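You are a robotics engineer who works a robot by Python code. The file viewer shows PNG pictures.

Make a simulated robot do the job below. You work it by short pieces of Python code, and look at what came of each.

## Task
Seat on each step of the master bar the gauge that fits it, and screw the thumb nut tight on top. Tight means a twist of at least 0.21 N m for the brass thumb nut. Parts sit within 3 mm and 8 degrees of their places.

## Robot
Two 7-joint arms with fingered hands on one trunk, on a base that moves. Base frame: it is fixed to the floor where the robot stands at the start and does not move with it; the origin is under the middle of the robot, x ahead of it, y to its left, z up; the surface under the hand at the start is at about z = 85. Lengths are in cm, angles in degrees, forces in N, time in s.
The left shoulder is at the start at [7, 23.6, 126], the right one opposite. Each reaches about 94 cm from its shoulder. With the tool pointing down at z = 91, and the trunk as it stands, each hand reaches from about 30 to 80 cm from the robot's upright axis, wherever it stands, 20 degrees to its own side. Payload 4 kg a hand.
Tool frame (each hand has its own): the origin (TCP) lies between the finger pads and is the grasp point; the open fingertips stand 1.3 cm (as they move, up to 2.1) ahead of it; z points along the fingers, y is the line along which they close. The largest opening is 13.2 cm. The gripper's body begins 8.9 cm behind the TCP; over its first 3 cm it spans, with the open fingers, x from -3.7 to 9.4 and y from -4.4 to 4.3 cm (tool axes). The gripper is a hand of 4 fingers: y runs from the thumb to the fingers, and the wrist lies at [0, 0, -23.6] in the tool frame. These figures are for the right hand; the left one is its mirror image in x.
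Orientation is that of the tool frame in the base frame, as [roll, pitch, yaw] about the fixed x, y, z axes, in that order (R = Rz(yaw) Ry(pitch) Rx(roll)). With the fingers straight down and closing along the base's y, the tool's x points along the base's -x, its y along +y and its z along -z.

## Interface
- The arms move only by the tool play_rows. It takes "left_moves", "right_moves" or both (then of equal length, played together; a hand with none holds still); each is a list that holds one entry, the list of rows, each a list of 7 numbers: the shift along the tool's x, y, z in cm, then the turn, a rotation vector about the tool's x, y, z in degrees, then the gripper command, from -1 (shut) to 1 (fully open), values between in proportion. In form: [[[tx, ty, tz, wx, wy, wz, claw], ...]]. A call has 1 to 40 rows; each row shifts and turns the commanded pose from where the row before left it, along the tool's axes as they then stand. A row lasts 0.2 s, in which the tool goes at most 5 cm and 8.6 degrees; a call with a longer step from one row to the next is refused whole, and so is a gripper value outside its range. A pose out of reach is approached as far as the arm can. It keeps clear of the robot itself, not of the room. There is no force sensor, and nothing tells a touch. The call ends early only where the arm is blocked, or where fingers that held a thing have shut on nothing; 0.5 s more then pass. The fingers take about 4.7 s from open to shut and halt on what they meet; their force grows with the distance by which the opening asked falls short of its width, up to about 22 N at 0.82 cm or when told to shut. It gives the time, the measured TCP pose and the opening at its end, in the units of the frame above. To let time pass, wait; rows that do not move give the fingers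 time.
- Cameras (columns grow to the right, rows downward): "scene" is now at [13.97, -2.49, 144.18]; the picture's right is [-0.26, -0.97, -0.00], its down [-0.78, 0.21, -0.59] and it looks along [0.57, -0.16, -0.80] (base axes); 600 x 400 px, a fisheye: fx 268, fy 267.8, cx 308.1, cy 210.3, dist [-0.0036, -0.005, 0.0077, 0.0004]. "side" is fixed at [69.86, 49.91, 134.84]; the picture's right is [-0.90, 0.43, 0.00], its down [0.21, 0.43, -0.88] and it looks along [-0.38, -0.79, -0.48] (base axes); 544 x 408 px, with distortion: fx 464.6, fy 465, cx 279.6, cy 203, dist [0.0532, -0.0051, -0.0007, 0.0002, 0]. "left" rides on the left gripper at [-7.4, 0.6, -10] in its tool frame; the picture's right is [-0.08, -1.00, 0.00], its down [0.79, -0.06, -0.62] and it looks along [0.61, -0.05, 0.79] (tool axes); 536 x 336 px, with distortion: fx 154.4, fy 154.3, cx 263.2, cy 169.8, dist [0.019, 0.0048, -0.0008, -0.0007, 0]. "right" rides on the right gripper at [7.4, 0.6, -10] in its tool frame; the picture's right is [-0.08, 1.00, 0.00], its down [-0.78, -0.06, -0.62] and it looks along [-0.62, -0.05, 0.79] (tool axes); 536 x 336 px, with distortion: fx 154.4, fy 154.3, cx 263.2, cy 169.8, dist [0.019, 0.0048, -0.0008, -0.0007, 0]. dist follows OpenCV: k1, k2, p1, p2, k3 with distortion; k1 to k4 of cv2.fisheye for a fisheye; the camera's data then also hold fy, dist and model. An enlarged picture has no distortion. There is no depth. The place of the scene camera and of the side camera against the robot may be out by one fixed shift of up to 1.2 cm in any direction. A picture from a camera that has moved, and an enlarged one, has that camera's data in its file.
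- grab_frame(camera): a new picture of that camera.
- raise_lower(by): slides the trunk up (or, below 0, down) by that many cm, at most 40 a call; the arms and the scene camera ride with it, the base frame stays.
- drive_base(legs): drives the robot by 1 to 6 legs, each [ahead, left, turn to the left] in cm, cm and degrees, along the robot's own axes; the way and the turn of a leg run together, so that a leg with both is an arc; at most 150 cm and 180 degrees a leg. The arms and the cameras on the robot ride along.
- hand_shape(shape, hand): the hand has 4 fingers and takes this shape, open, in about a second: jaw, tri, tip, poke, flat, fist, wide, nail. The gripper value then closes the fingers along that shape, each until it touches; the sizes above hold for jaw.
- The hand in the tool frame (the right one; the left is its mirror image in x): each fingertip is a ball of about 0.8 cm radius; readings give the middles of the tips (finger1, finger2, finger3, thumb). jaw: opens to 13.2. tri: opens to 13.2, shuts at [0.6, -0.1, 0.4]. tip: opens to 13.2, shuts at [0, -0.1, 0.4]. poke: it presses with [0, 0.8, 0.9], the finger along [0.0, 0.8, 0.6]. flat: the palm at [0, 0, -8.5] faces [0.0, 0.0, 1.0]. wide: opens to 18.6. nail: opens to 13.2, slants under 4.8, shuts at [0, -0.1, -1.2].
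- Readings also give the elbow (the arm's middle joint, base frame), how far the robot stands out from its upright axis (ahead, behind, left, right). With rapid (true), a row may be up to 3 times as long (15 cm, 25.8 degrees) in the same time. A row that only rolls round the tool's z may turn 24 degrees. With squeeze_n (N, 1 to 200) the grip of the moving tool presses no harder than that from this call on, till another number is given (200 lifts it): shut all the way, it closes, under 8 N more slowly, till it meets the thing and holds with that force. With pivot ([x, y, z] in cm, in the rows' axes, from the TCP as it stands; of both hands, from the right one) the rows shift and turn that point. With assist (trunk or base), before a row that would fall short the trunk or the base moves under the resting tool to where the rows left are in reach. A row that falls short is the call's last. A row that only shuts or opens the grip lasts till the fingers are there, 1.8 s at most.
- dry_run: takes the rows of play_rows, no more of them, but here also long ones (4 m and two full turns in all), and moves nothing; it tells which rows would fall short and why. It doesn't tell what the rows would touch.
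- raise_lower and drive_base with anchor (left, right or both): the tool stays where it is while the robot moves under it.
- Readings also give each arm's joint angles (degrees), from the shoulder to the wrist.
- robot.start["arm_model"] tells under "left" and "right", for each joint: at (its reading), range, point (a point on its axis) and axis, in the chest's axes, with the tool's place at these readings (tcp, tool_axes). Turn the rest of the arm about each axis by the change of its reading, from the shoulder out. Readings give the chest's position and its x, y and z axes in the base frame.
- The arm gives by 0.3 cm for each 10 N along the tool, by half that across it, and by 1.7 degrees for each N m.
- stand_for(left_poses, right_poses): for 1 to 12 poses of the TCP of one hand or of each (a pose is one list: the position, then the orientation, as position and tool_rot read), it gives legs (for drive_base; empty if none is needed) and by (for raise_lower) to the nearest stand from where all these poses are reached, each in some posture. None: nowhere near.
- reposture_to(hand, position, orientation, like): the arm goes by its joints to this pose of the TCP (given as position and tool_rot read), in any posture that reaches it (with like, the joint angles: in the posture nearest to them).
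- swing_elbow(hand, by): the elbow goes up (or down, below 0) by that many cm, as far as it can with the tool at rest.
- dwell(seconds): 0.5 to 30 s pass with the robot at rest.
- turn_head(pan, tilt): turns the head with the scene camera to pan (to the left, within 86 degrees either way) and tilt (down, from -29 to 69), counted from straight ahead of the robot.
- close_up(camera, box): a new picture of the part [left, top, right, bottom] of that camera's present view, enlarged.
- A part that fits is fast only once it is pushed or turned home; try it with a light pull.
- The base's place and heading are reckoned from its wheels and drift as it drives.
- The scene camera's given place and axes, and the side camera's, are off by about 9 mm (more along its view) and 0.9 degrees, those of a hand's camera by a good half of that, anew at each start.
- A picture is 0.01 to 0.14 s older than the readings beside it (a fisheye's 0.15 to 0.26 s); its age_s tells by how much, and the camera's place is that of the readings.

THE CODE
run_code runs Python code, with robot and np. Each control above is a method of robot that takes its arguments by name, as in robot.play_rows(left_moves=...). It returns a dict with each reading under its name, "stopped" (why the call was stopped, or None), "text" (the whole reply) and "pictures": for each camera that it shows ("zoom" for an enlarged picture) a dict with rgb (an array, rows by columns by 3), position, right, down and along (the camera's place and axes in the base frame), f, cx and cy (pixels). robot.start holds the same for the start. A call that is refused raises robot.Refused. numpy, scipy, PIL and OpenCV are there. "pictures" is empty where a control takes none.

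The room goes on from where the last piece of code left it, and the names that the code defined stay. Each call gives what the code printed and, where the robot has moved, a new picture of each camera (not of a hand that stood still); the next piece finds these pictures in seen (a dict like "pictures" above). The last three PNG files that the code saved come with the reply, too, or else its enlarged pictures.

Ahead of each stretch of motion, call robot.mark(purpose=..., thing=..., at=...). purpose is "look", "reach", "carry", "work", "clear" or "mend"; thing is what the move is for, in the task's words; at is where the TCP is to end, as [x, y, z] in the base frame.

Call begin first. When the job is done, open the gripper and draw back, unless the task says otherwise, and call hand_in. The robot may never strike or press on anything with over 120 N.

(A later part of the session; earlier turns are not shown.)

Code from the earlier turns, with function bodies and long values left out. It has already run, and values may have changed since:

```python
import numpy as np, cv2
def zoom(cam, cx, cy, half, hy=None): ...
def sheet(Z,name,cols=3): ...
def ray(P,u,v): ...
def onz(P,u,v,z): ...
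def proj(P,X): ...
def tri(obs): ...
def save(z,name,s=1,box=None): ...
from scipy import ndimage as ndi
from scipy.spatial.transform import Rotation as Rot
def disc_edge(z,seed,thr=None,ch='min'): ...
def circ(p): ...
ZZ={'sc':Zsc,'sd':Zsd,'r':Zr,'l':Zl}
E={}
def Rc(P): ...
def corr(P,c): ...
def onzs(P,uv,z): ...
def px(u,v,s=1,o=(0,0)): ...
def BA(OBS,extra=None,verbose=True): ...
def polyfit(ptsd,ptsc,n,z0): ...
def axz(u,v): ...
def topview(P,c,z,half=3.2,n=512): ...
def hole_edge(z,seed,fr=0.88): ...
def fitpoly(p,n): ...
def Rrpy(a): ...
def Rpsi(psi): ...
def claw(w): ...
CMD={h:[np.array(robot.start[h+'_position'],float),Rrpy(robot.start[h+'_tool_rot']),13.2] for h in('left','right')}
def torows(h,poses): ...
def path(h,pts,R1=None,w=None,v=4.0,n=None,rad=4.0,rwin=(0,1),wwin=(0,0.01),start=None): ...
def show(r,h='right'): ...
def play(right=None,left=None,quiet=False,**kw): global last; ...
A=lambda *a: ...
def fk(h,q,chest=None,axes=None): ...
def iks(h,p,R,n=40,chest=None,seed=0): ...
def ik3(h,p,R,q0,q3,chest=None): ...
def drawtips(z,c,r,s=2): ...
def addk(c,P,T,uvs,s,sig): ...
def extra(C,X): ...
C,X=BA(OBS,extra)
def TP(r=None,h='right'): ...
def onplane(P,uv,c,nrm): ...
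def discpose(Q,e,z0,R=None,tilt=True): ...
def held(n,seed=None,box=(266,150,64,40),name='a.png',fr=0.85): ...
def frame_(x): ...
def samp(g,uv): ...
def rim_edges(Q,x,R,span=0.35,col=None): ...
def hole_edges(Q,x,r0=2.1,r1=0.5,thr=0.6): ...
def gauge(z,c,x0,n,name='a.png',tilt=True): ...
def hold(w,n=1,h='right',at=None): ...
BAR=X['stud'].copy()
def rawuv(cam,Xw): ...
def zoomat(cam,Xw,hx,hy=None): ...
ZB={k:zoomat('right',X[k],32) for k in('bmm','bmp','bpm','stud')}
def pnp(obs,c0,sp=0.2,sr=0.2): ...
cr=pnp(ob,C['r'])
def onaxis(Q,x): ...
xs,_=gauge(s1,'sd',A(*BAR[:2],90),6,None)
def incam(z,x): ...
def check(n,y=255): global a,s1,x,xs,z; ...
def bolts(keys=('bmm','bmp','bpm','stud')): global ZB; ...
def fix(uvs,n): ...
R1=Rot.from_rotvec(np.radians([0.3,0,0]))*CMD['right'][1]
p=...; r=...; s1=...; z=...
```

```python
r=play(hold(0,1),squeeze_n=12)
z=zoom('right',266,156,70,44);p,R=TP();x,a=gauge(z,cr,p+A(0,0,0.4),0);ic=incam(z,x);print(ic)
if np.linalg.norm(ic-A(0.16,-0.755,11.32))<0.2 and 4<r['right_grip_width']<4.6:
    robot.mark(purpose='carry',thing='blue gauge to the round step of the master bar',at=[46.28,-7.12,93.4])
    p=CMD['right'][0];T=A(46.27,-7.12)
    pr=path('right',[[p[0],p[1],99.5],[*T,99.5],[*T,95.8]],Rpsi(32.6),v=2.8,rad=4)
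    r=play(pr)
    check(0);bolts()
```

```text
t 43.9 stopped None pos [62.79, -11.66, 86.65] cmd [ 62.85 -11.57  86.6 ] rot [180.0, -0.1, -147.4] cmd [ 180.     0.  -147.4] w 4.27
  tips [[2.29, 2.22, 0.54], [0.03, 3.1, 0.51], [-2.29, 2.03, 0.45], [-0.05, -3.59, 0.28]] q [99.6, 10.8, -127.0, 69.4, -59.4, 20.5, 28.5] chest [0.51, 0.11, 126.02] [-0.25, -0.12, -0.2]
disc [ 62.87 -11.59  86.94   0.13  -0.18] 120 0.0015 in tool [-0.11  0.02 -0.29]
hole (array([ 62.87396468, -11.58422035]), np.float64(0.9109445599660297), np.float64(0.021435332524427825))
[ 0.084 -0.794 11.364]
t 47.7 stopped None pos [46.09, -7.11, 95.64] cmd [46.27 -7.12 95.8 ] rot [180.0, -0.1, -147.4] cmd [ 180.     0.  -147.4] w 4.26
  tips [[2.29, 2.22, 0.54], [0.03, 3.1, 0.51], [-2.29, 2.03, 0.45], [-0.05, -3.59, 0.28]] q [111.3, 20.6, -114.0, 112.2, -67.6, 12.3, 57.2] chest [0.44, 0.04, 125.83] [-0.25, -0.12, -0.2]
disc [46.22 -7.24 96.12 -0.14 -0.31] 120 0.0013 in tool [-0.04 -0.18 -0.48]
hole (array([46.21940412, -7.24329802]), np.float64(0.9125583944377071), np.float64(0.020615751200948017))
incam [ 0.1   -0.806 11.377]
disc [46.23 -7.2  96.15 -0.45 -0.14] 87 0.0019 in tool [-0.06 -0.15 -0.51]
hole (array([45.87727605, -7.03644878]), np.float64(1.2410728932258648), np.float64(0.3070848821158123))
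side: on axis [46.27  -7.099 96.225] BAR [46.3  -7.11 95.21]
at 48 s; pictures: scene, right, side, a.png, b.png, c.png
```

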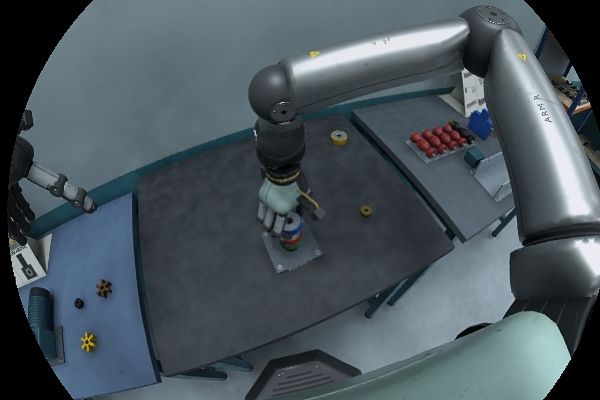

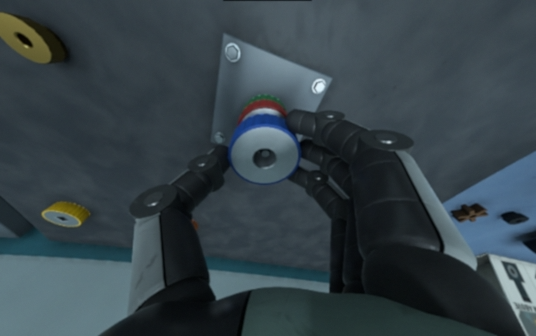

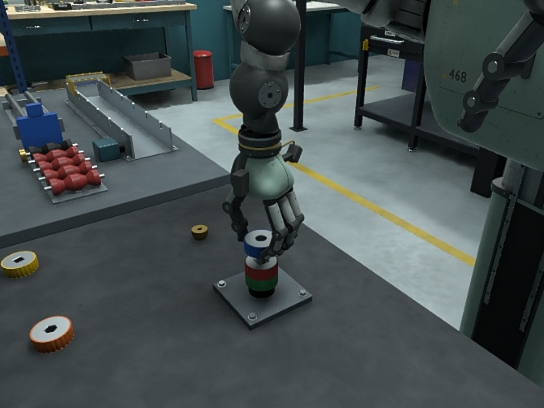

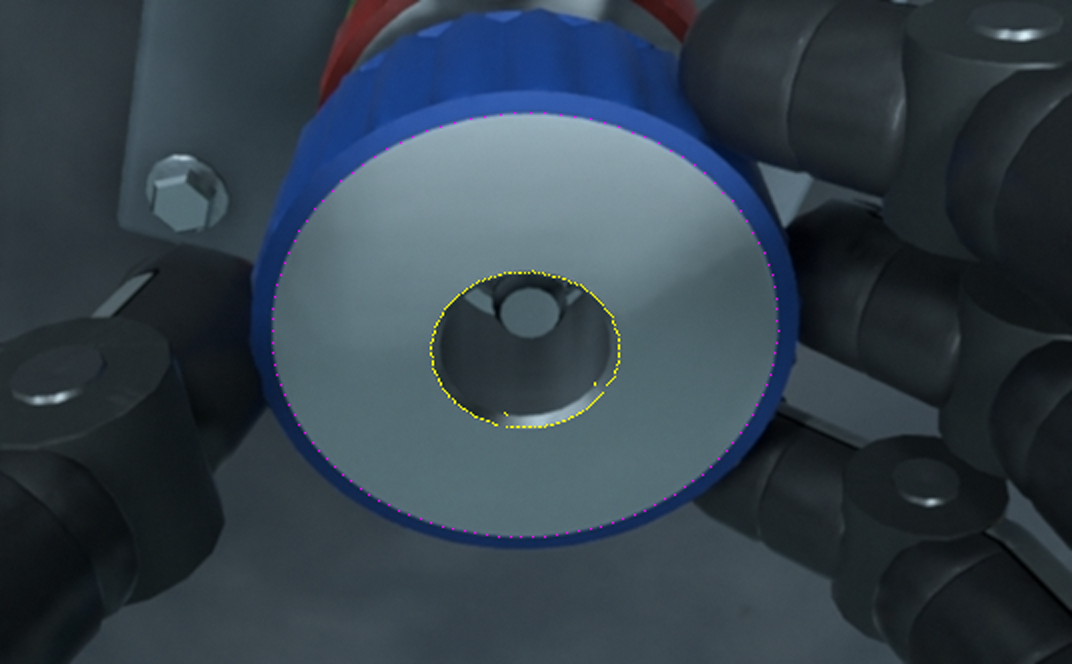

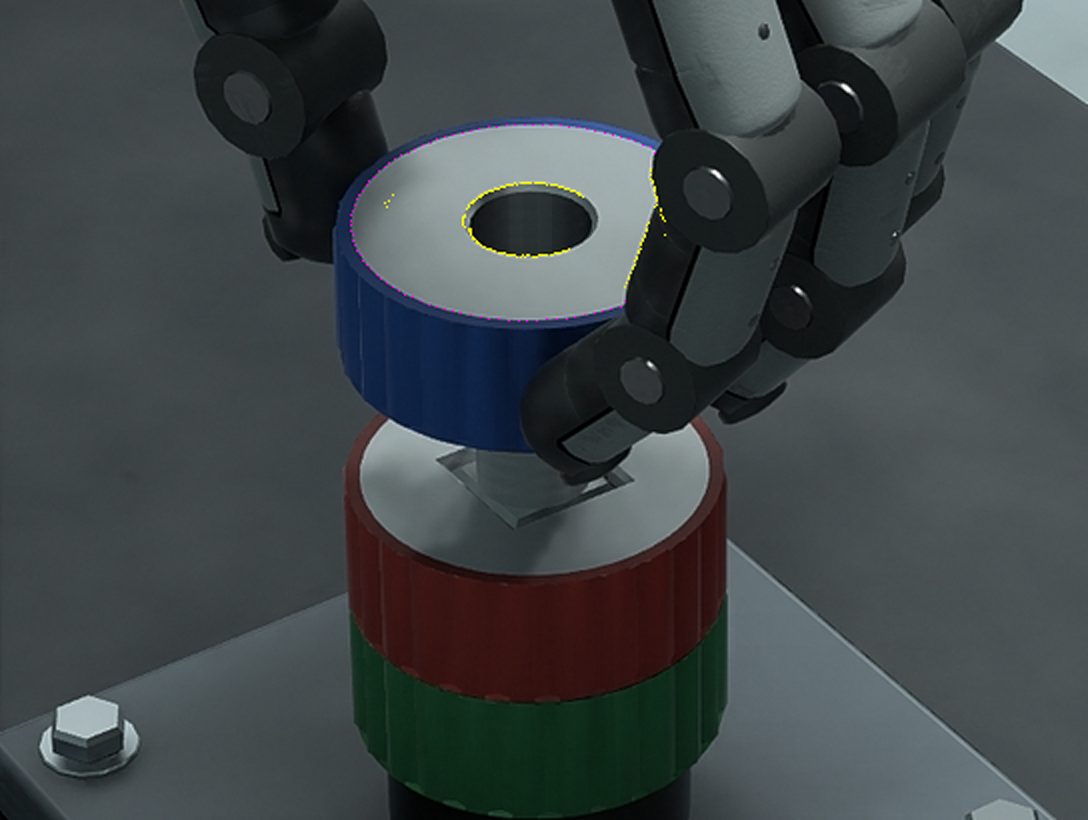

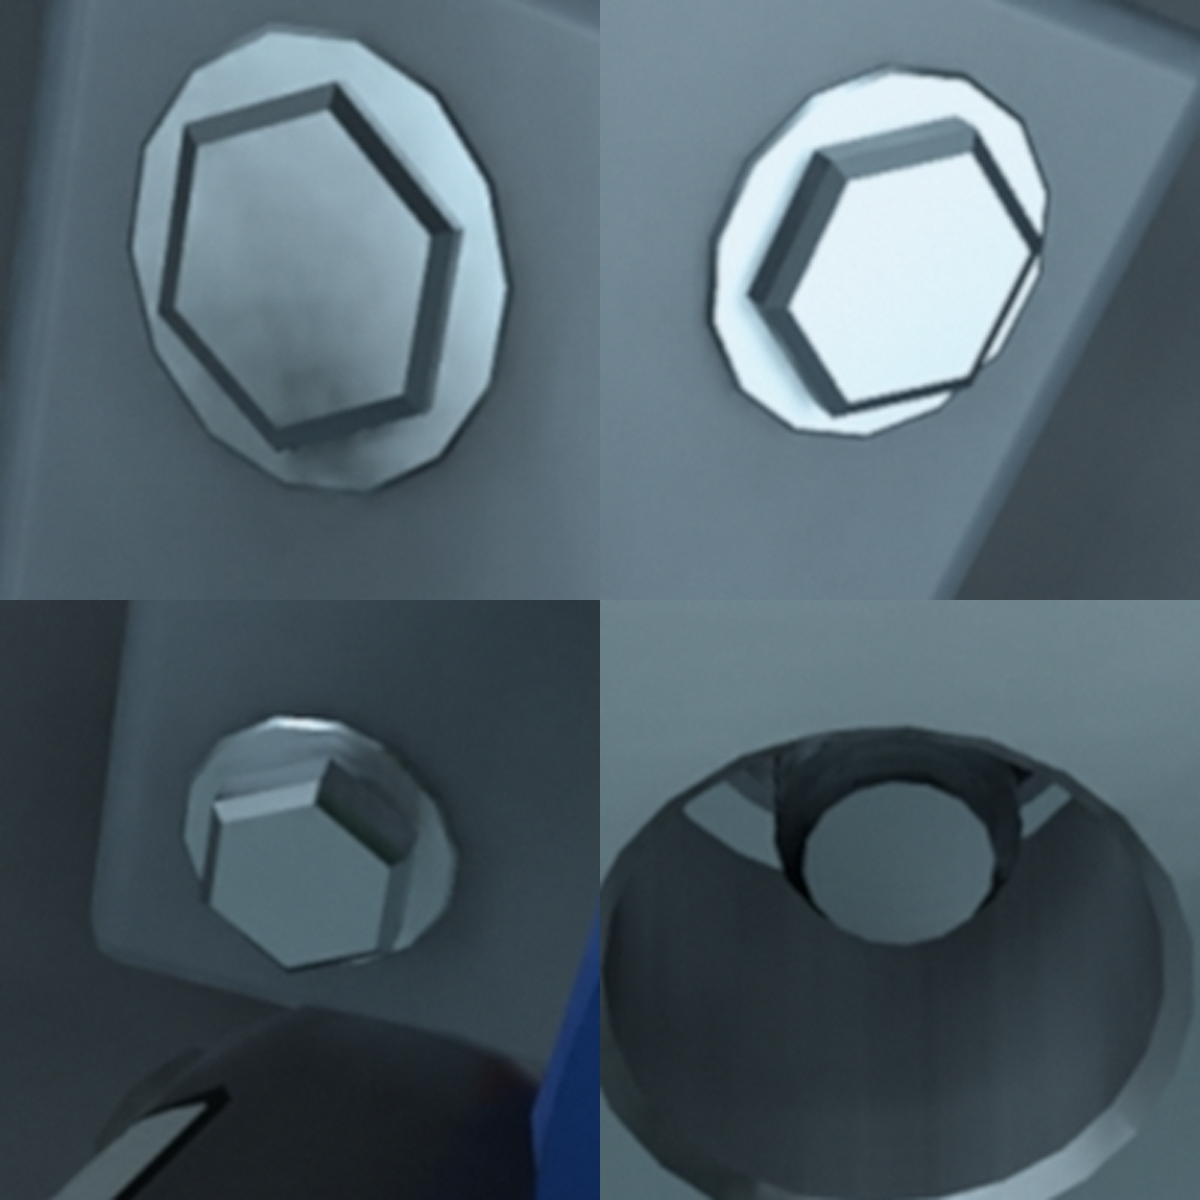

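```python
c=fix({'bmm':(303,269),'bmp':(910,278),'bpm':(299,887),'stud':(899,863)},0)
x,_=gauge(z,c,TP()[0]+A(0,0,0.4),0,None);d=(BAR-x[:3])[:2]*0.8;print(d)
if np.linalg.norm(d)<0.25:
    p=CMD['right'][0]
    r=play(path('right',[p+A(*d,-0.15),p+A(*d,-(x[2]-94.05)-0.18)],v=0.5,rad=0.15))
    check(0,255)
```

```text
pnp [ 0.04  0.04  0.04  0.22 -0.14 -0.04] [ 0.2 -0.1 -0.5 -0.2 -0.  -0.4  0.4  0.7]
disc [46.23 -7.22 96.09 -0.36 -0.18] 120 0.0014 in tool [-0.06 -0.17 -0.45]
hole (array([46.2321406 , -7.22406407]), np.float64(0.912582480271771), np.float64(0.02060690522980227))
tri (array([46.21075695, -7.23770352, 96.1268758 ]), [np.float64(0.0021367212002353884), np.float64(0.0021367212002286994)]) offset [-0.06 -0.11  0.88]
disc [46.23 -7.22 96.09 -0.36 -0.18] 120 0.0014 in tool [-0.06 -0.17 -0.45]
hole (array([46.2321406 , -7.22406407]), np.float64(0.912582480271771), np.float64(0.02060690522980227))
[0.05152667 0.09086992]
t 49.4 stopped None pos [46.32, -6.94, 93.54] cmd [46.32 -7.03 93.58] rot [180.0, -0.1, -147.4] cmd [ 180.     0.  -147.4] w 4.27
  tips [[2.29, 2.22, 0.54], [0.03, 3.1, 0.51], [-2.29, 2.03, 0.45], [-0.05, -3.59, 0.28]] q [109.7, 19.7, -116.1, 111.3, -65.6, 10.4, 57.0] chest [0.44, 0.04, 125.83] [-0.25, -0.12, -0.2]
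disc [46.38 -7.05 93.96 -0.19 -0.25] 120 0.0013 in tool [ 0.02 -0.13 -0.42]
hole (array([46.4304855 , -7.02076697]), np.float64(0.9422205880355106), np.float64(0.0625177159474805))
incam [ 0.106 -0.805 11.374]
disc [46.34 -7.07 94.13 -0.47 -0.11] 88 0.0017 in tool [ 0.05 -0.12 -0.59]
hole (array([45.91609242, -7.14090261]), np.float64(1.3568686860499786), np.float64(0.35751904419745734))
side: on axis [46.323 -7.121 94.099] BAR [46.3  -7.11 95.21]
at 49 s; pictures: scene, right, side, a.png, b.png
```

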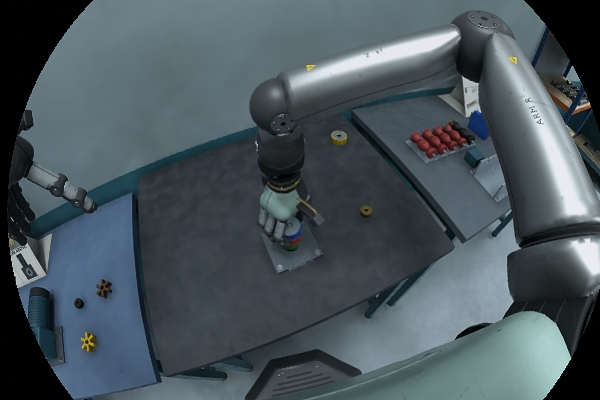

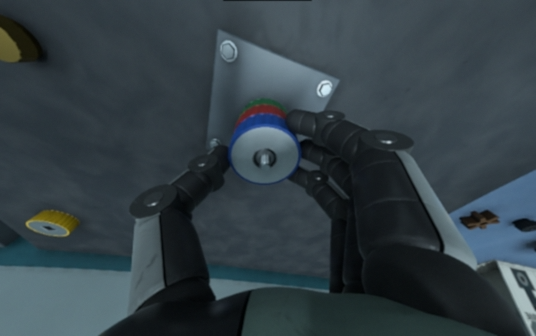

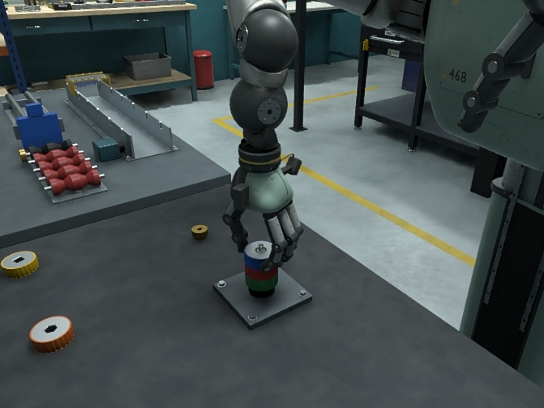

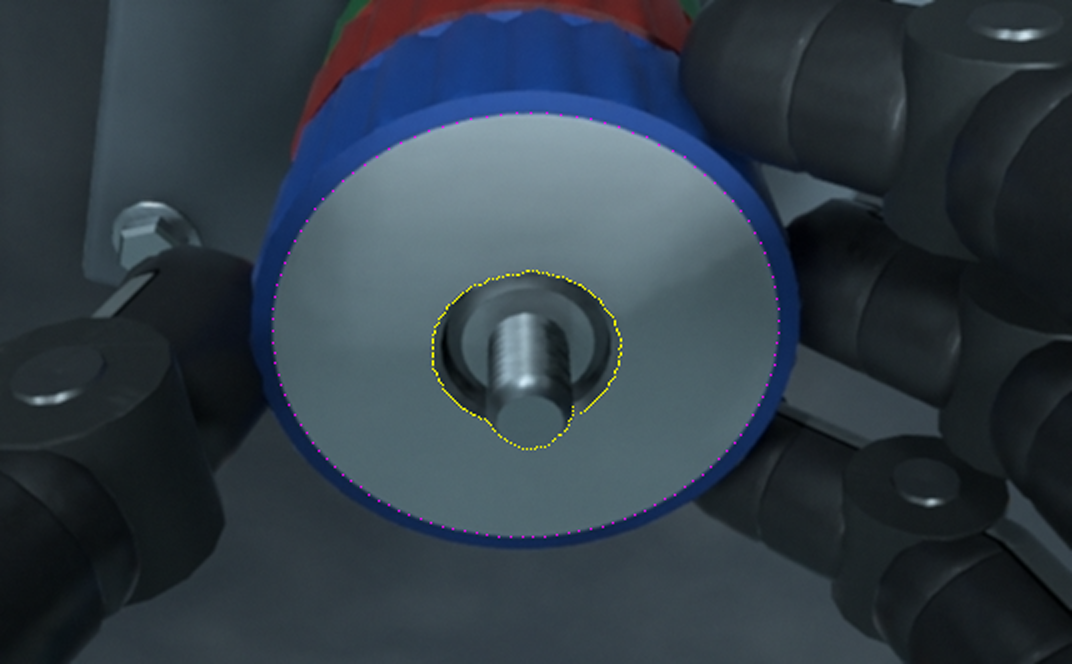

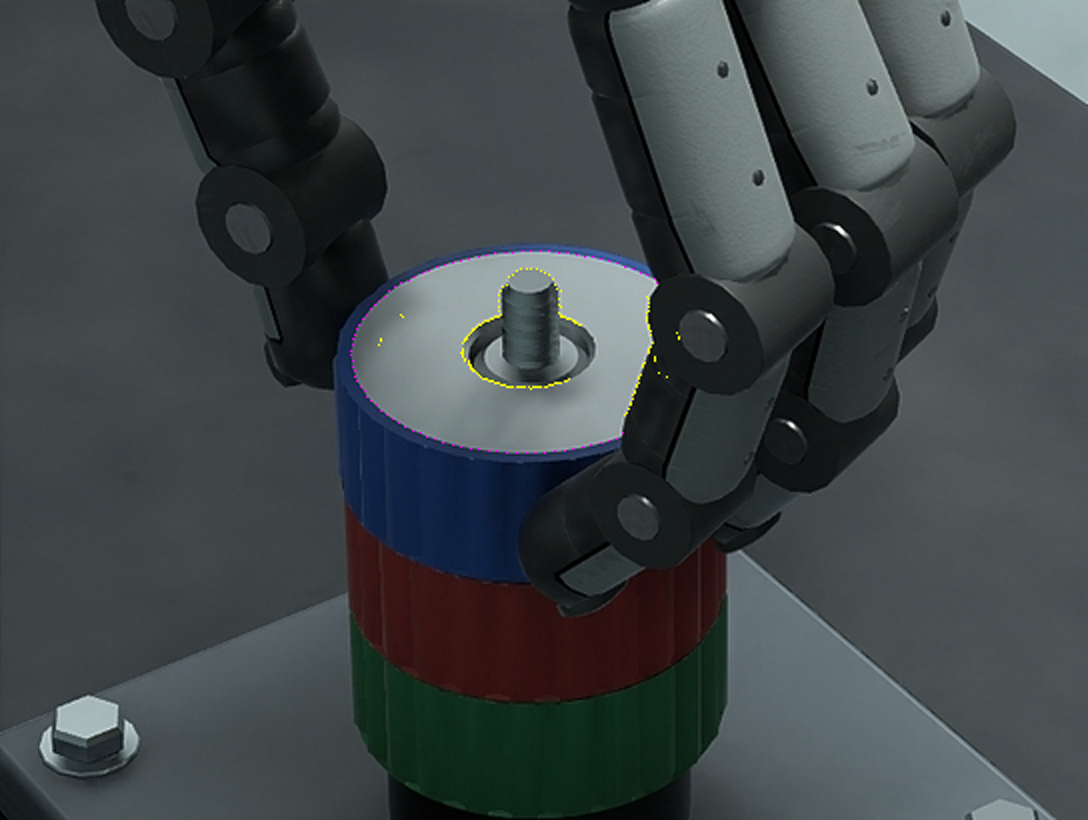

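```python
p=CMD['right'][0]
pr=path('right',[p+A(0,0,-0.15)],n=1)
play(pr,quiet=True)
robot.mark(purpose='clear',thing='blue gauge',at=[float(p[0]),float(p[1]),98.0])
r=play(hold(7.2,1),quiet=True);print(r['right_grip_width'])
g=X['nut']
robot.mark(purpose='reach',thing='brass thumb nut',at=[float(g[0]),float(g[1]),86.9])
r=robot.hand_shape(shape='tip',hand='right');last=r;CMD['right'][2]=13.2;show(r)
pr=path('right',[[p[0],p[1],100],[g[0],g[1],97],[g[0],g[1]-0.03,86.9]],Rpsi(135),w=5.0,v=3.0,rad=4,rwin=(0.05,0.9),wwin=(0.2,0.22))
print(len(pr),robot.dry_run(right_moves=[torows('right',pr)])['text'][:22])
r=play(pr)
z=zoom('right',266,150,56,35);save(z,'a.png',2)
s1=zoom('side',262,262,48,36);xs,_=gauge(s1,'sd',A(*BAR[:2],94.05),0,None);print(onaxis(corr(s1,C['sd']),xs));save(s1,'b.png',2)
```

```text
7.39
t 52.3 stopped None pos [46.3, -7.08, 93.51] cmd [46.32 -7.03 93.43] rot [180.0, -0.1, -147.4] cmd [ 180.     0.  -147.4] w 12.95
  tips [[2.34, 9.93, -1.02], [0.04, 7.3, 0.55], [-2.29, 9.73, -0.86], [-0.03, -7.18, 0.48]] q [109.5, 19.6, -116.1, 111.3, -65.5, 10.1, 57.0] chest [0.42, 0.04, 125.83] [-0.25, -0.12, -0.2]
23 every row is in reach

t 57.9 stopped None pos [50.4, -28.5, 87.05] cmd [ 50.41 -28.62  86.9 ] rot [-179.9, -0.2, -45.2] cmd [-180.    0.  -45.] w 4.97
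  tips [[2.27, 10.11, -1.05], [0.01, 3.26, 0.52], [-2.27, 10.03, -0.99], [-0.05, -3.47, 0.28]] q [104.9, 46.2, -125.6, 104.9, -63.5, 3.4, -78.5] chest [0.34, 0.05, 125.93] [-0.25, -0.12, -0.2]
disc [46.35 -7.09 94.07 -0.04  0.05] 120 0.0018 in tool [-18.03 -12.23  -7.06]
hole (array([46.18016277, -7.42541074]), np.float64(1.076357404189007), np.float64(0.2656137422389408))
[46.331 -7.124 94.04 ]
at 58 s; pictures: scene, right, side, a.png, b.png
```

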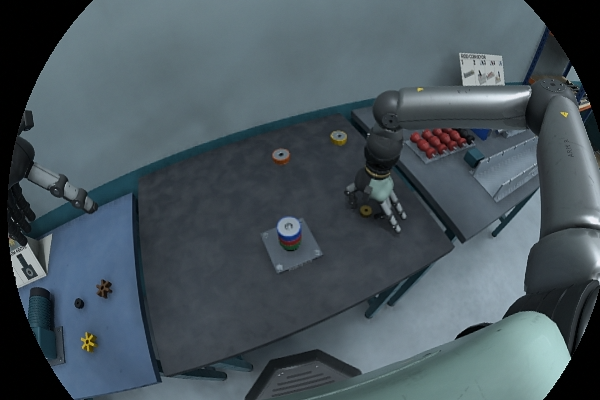

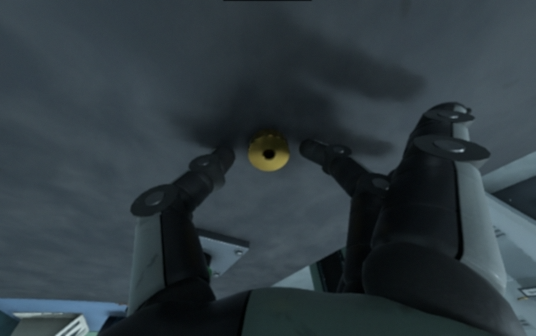

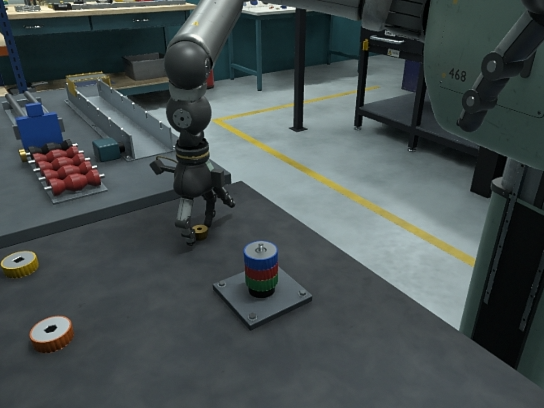

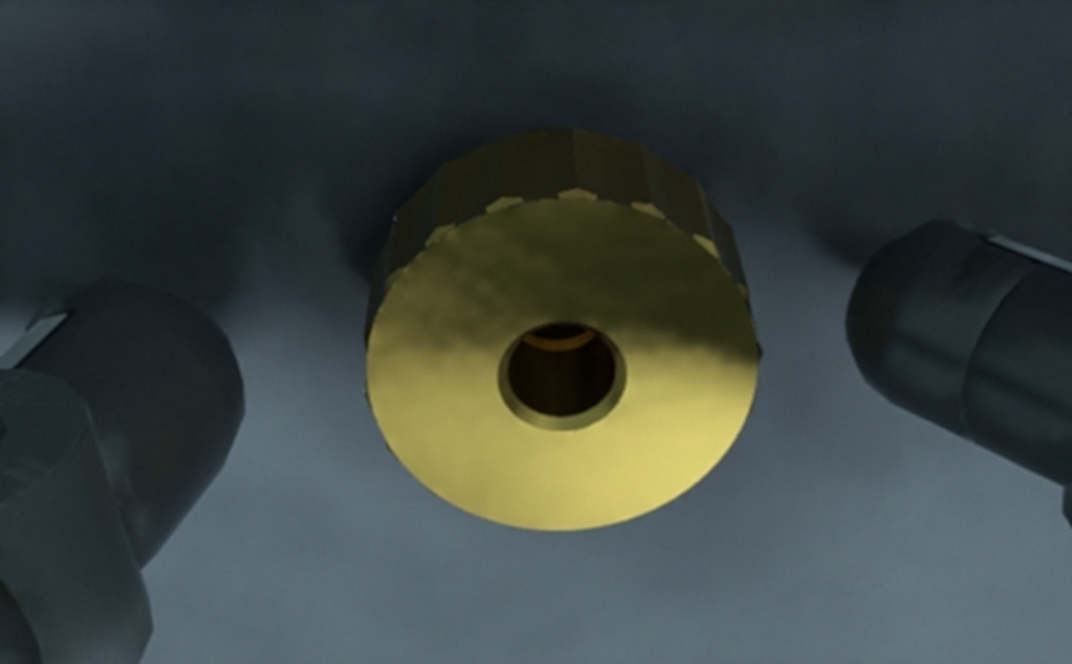

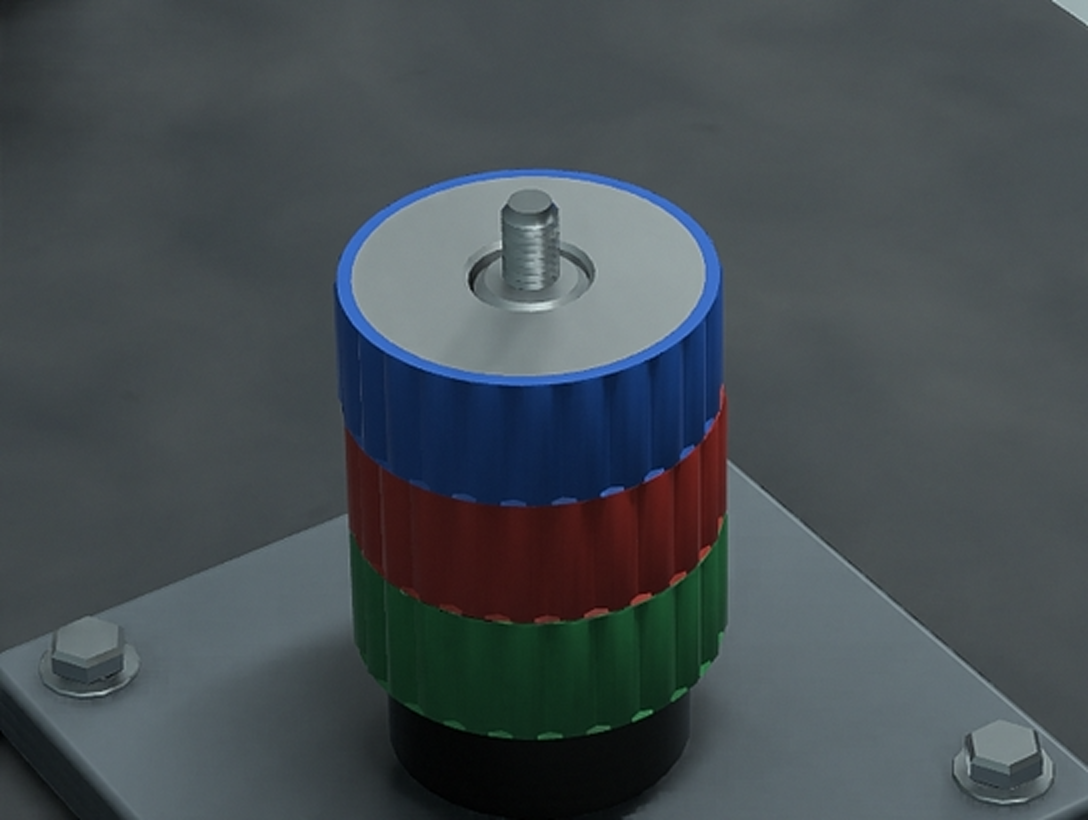

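```python
P0=robot.start['pictures']['right'];p0,R0=TP(robot.start)
def intool(z,c=None):
    Q=dict(z);Q['position']=A(7.43,0.6,-10.0);Q['right'],Q['down'],Q['along']=(R0.inv().as_matrix()@Rc(P0)).T
    Q=corr(Q,cr if c is None else c)
    F=np.diag([1,-1,-1.])   # flipped tool frame, z up
    for k in('position','right','down','along'): Q[k]=F@Q[k]
    return Q
Qt=intool(z)
for ic in([0.154,-0.753,11.297],[0.17,-0.761,11.305],[0.1,-0.806,11.377]): print((Qt['position']+Rc(Qt)@A(*ic))*[1,-1,-1])
RN=np.mean([circ(onzs(corr(ZZ[c]['nut'],C[c]),E[c,'nut'],X['nut'][2]))[1] for c in('sd','r','l')])+0.008;print('RN',RN)
def nut_edges(Q,x,span):
    im=ndi.gaussian_filter(Q['rgb'].astype(float),(0.7,0.7,0));g=im[...,0]-0.5*im[...,2]
    rr=np.arange(RN-span,RN+span,0.004);out=[]
    for a in np.radians(np.arange(0,360,3)):
        uv=proj(Q,x[:3]+frame_(x).apply(np.outer(rr,[np.cos(a),np.sin(a),0])))
        v=samp(g,uv);d=-ndi.gaussian_filter1d(v,3,order=1);i=d.argmax()
        if 14<i<len(rr)-15 and v[i-14]-v[i+14]>10:
            w=np.clip(d[i-12:i+13]-0.3*d[i],0,None);out.append((uv[i-12:i+13]*w[:,None]).sum(0)/w.sum())
    return np.array(out)
def nut(Q,x0,name=None):
    x=np.r_[x0,0,0][:5]
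    for sp,tl_ in((0.5,False),(0.25,False),(0.15,True)):
        e=nut_edges(Q,x,sp);x,m=discpose(Q,e,x[2],R=RN,tilt=tl_)
    if name:
        im=Q['rgb'].copy()
        for u,v in e: im[int(round(v)),int(round(u))]=(255,0,255)
        save(im,name,2)
    return x,len(e),round(m,4)
print('tool(flipped)',nut(Qt,A(0,0,0),'a.png'))
print('world',nut(corr(z,cr),X['nut']),X['nut'])
s2=zoomat('side',X['nut'],40);save(drawtips(s2,'sd',last),'b.png')
```

```text
[-0.01300803  0.01468847 -0.4955254 ]
[-0.01314099  0.03081701 -0.48439651]
[-0.01671686 -0.03916509 -0.39955125]
RN 1.5424834851332294
tool(flipped) (array([ 0.07568445, -0.28344773,  0.04136442, -0.09064725,  0.50607773]), 114, np.float64(0.0015))
world (array([ 50.3279599 , -28.70910843,  87.02780173,   0.17158419,   0.31394202]), 114, np.float64(0.0016)) [ 50.40696547 -28.58753799  87.03085623]
at 58 s; pictures: a.png, b.png
```

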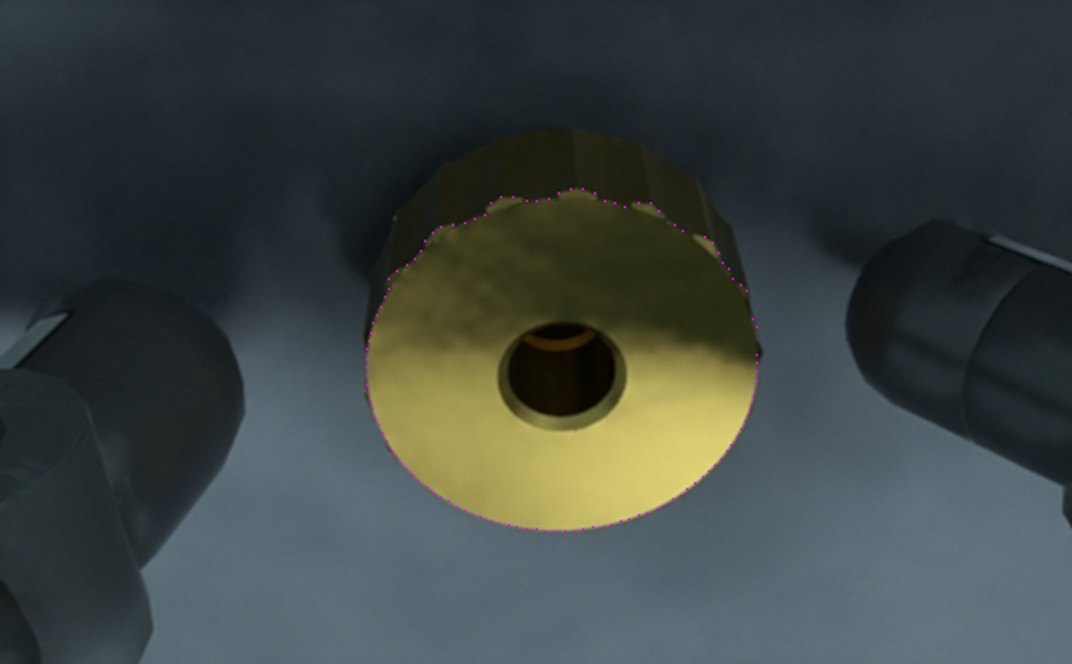

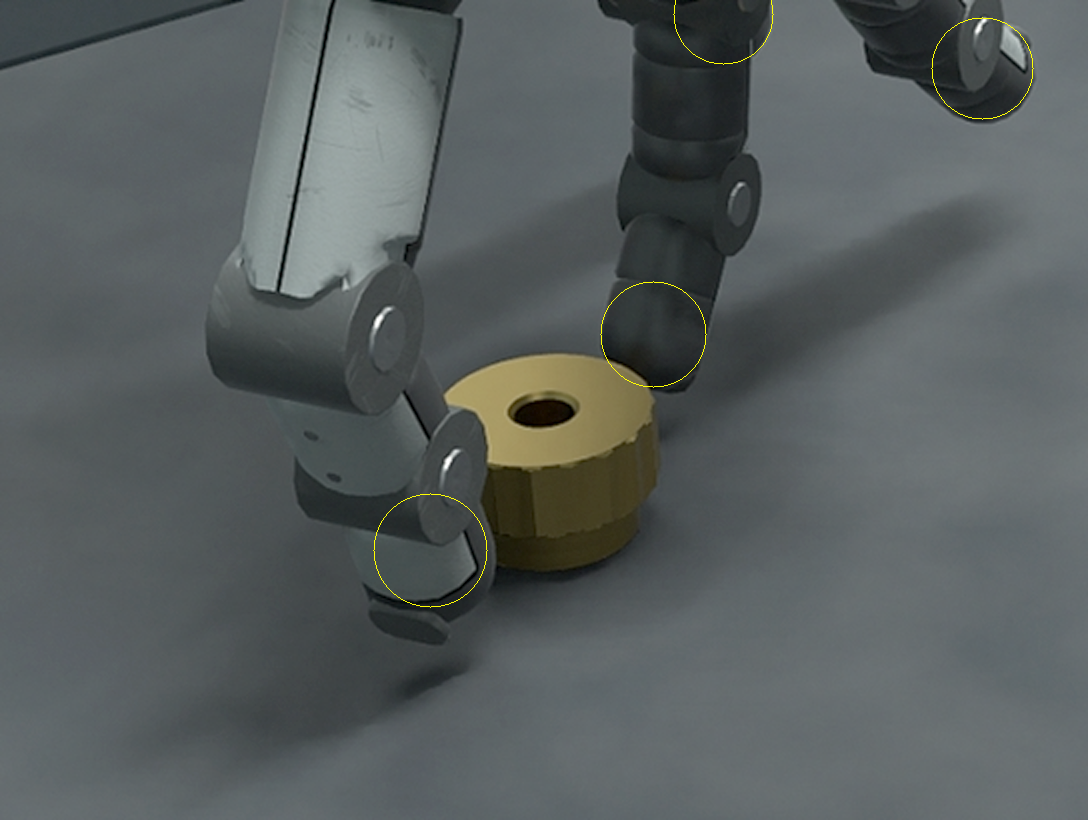

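```python
p,R,_=CMD['right']
pr=path('right',[p+R.apply([0.09,0.27,0.17])],w=4.0,n=2)
r=play(pr+hold(0,1,at=pr[-1]),squeeze_n=12)
def nuttool(name='a.png'):
    global z
    z=zoom('right',266,150,56,35);x,n,m=nut(intool(z),A(0,0,0.2),name);print('nut in tool',(x[:3]*[1,-1,-1]).round(3),'tilt',x[3:].round(2),n,m);return x
xt=nuttool()
s2=zoomat('side',X['nut'],40);save(s2,'b.png',2)
```

```text
t 60.1 stopped None pos [50.32, -28.69, 86.72] cmd [ 50.28 -28.87  86.73] rot [-179.9, -0.2, -45.2] cmd [-180.    0.  -45.] w 2.74
  tips [[2.27, 9.0, -0.23], [0.01, 2.01, 0.53], [-2.28, 9.21, -0.47], [0.06, -2.45, 0.37]] q [104.7, 46.7, -125.8, 105.1, -63.4, 3.1, -78.8] chest [0.35, 0.05, 125.93] [-0.25, -0.12, -0.2]
nut in tool [ 0.016  0.019 -0.285] tilt [0.12 0.53] 120 0.0014
at 60 s; pictures: scene, right, side, a.png, b.png
```

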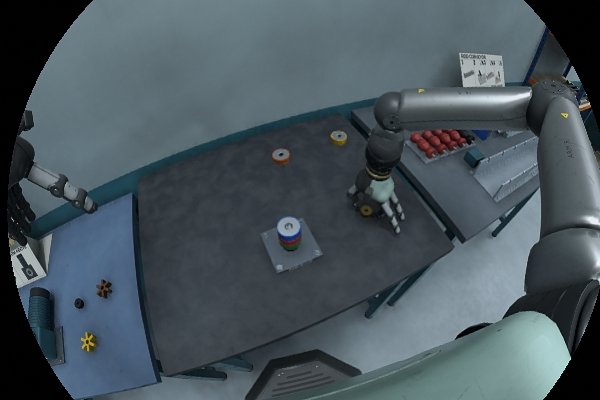

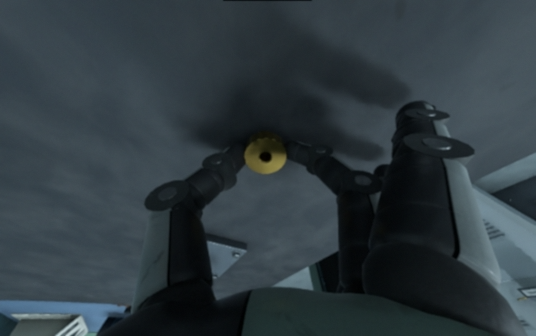

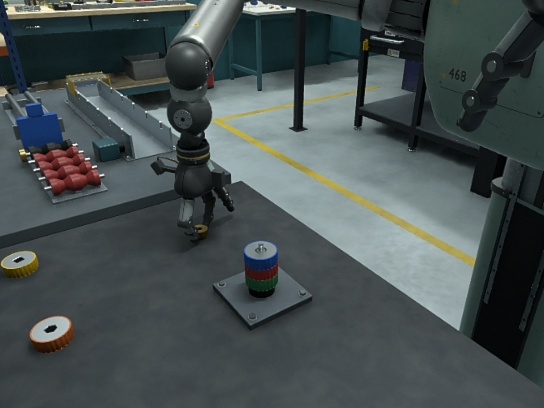

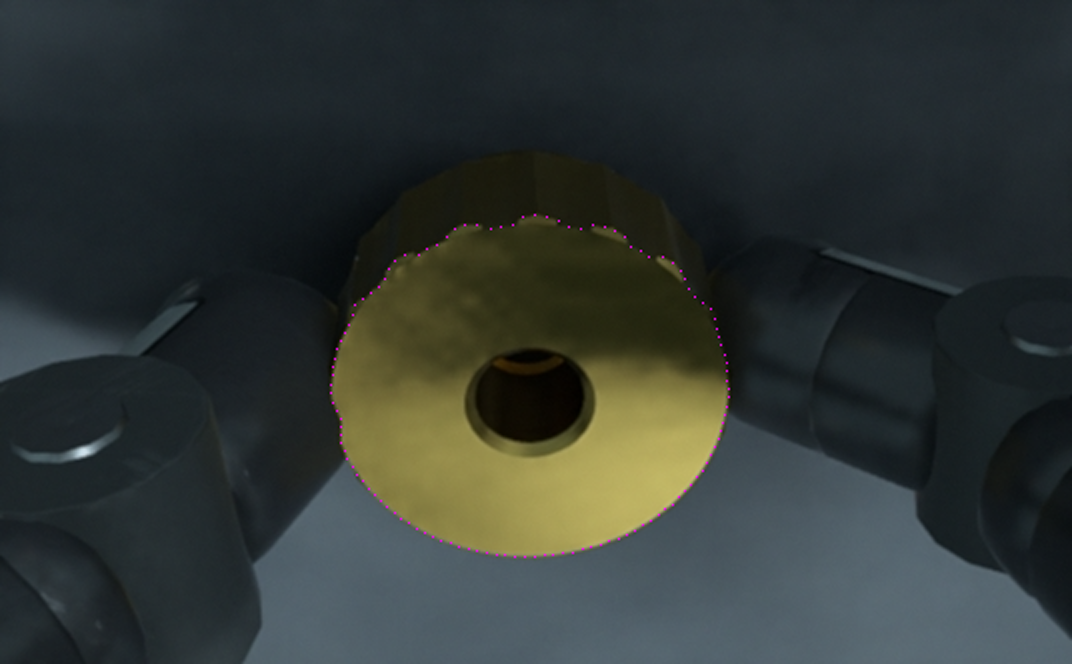

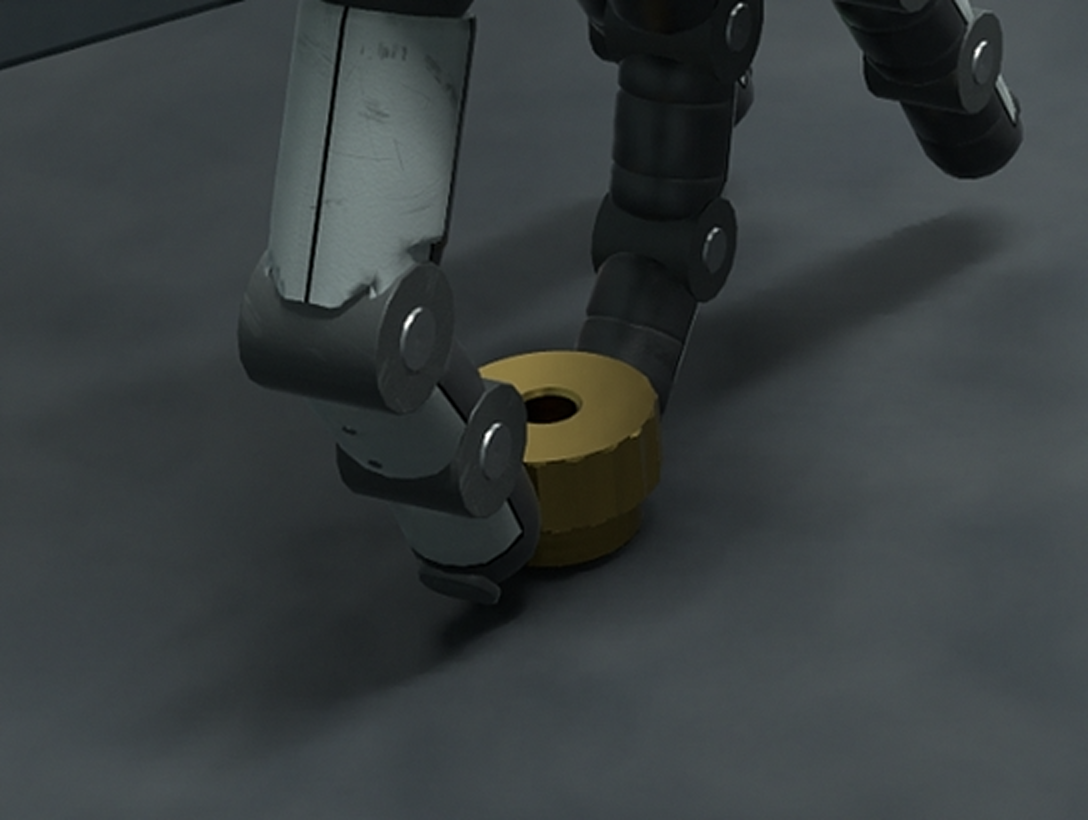

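```python
robot.mark(purpose='carry',thing='brass thumb nut to the stud of the master bar',at=[46.3,-7.08,96.7])
p=CMD['right'][0];T=A(46.33,-7.06)
pr=path('right',[[p[0],p[1],99.8],[*T,99.8],[*T,97.25]],Rpsi(247),v=2.8,rad=4,rwin=(0.04,0.95))
print(len(pr),robot.dry_run(right_moves=[torows('right',pr)])['text'][:22])
r=play(pr);PSI=247
xt=nuttool()
def nutside(name='b.png',z0=None):
    global s1
    s1=zoom('side',261,240,44,33);Q=corr(s1,C['sd']);x,n,m=nut(Q,A(*BAR[:2],z0 or TP()[0][2]+0.28),name);print('side',x.round(2),n,m,'on axis',onaxis(Q,x));return x
xs=nutside()
print('hand',nut(corr(z,cr),TP()[0]+A(0,0,0.28)))
bolts(('bpp','bpm','bmp','bmm'))
```

```text
24 every row is in reach

t 65.8 stopped None pos [46.4, -7.1, 97.26] cmd [46.33 -7.06 97.25] rot [-179.9, 0.0, 67.0] cmd [-180.    0.   67.] w 2.74
  tips [[2.22, 7.83, 0.4], [0.01, 2.01, 0.53], [-2.36, 7.76, 0.3], [0.06, -2.45, 0.37]] q [117.2, 18.9, -118.6, 112.7, -62.7, 16.5, -155.7] chest [0.38, 0.1, 126.01] [-0.25, -0.12, -0.2]
nut in tool [ 0.014  0.024 -0.286] tilt [0.37 0.41] 120 0.0014
side [46.4  -6.49 97.8  -0.17  0.67] 120 0.0024 on axis [46.167 -7.056 97.425]
hand (array([46.29621198, -7.06365042, 97.59459311, -0.14583103,  0.52753448]), 120, np.float64(0.0016))
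at 66 s; pictures: scene, right, side, a.png, b.png, c.png
```

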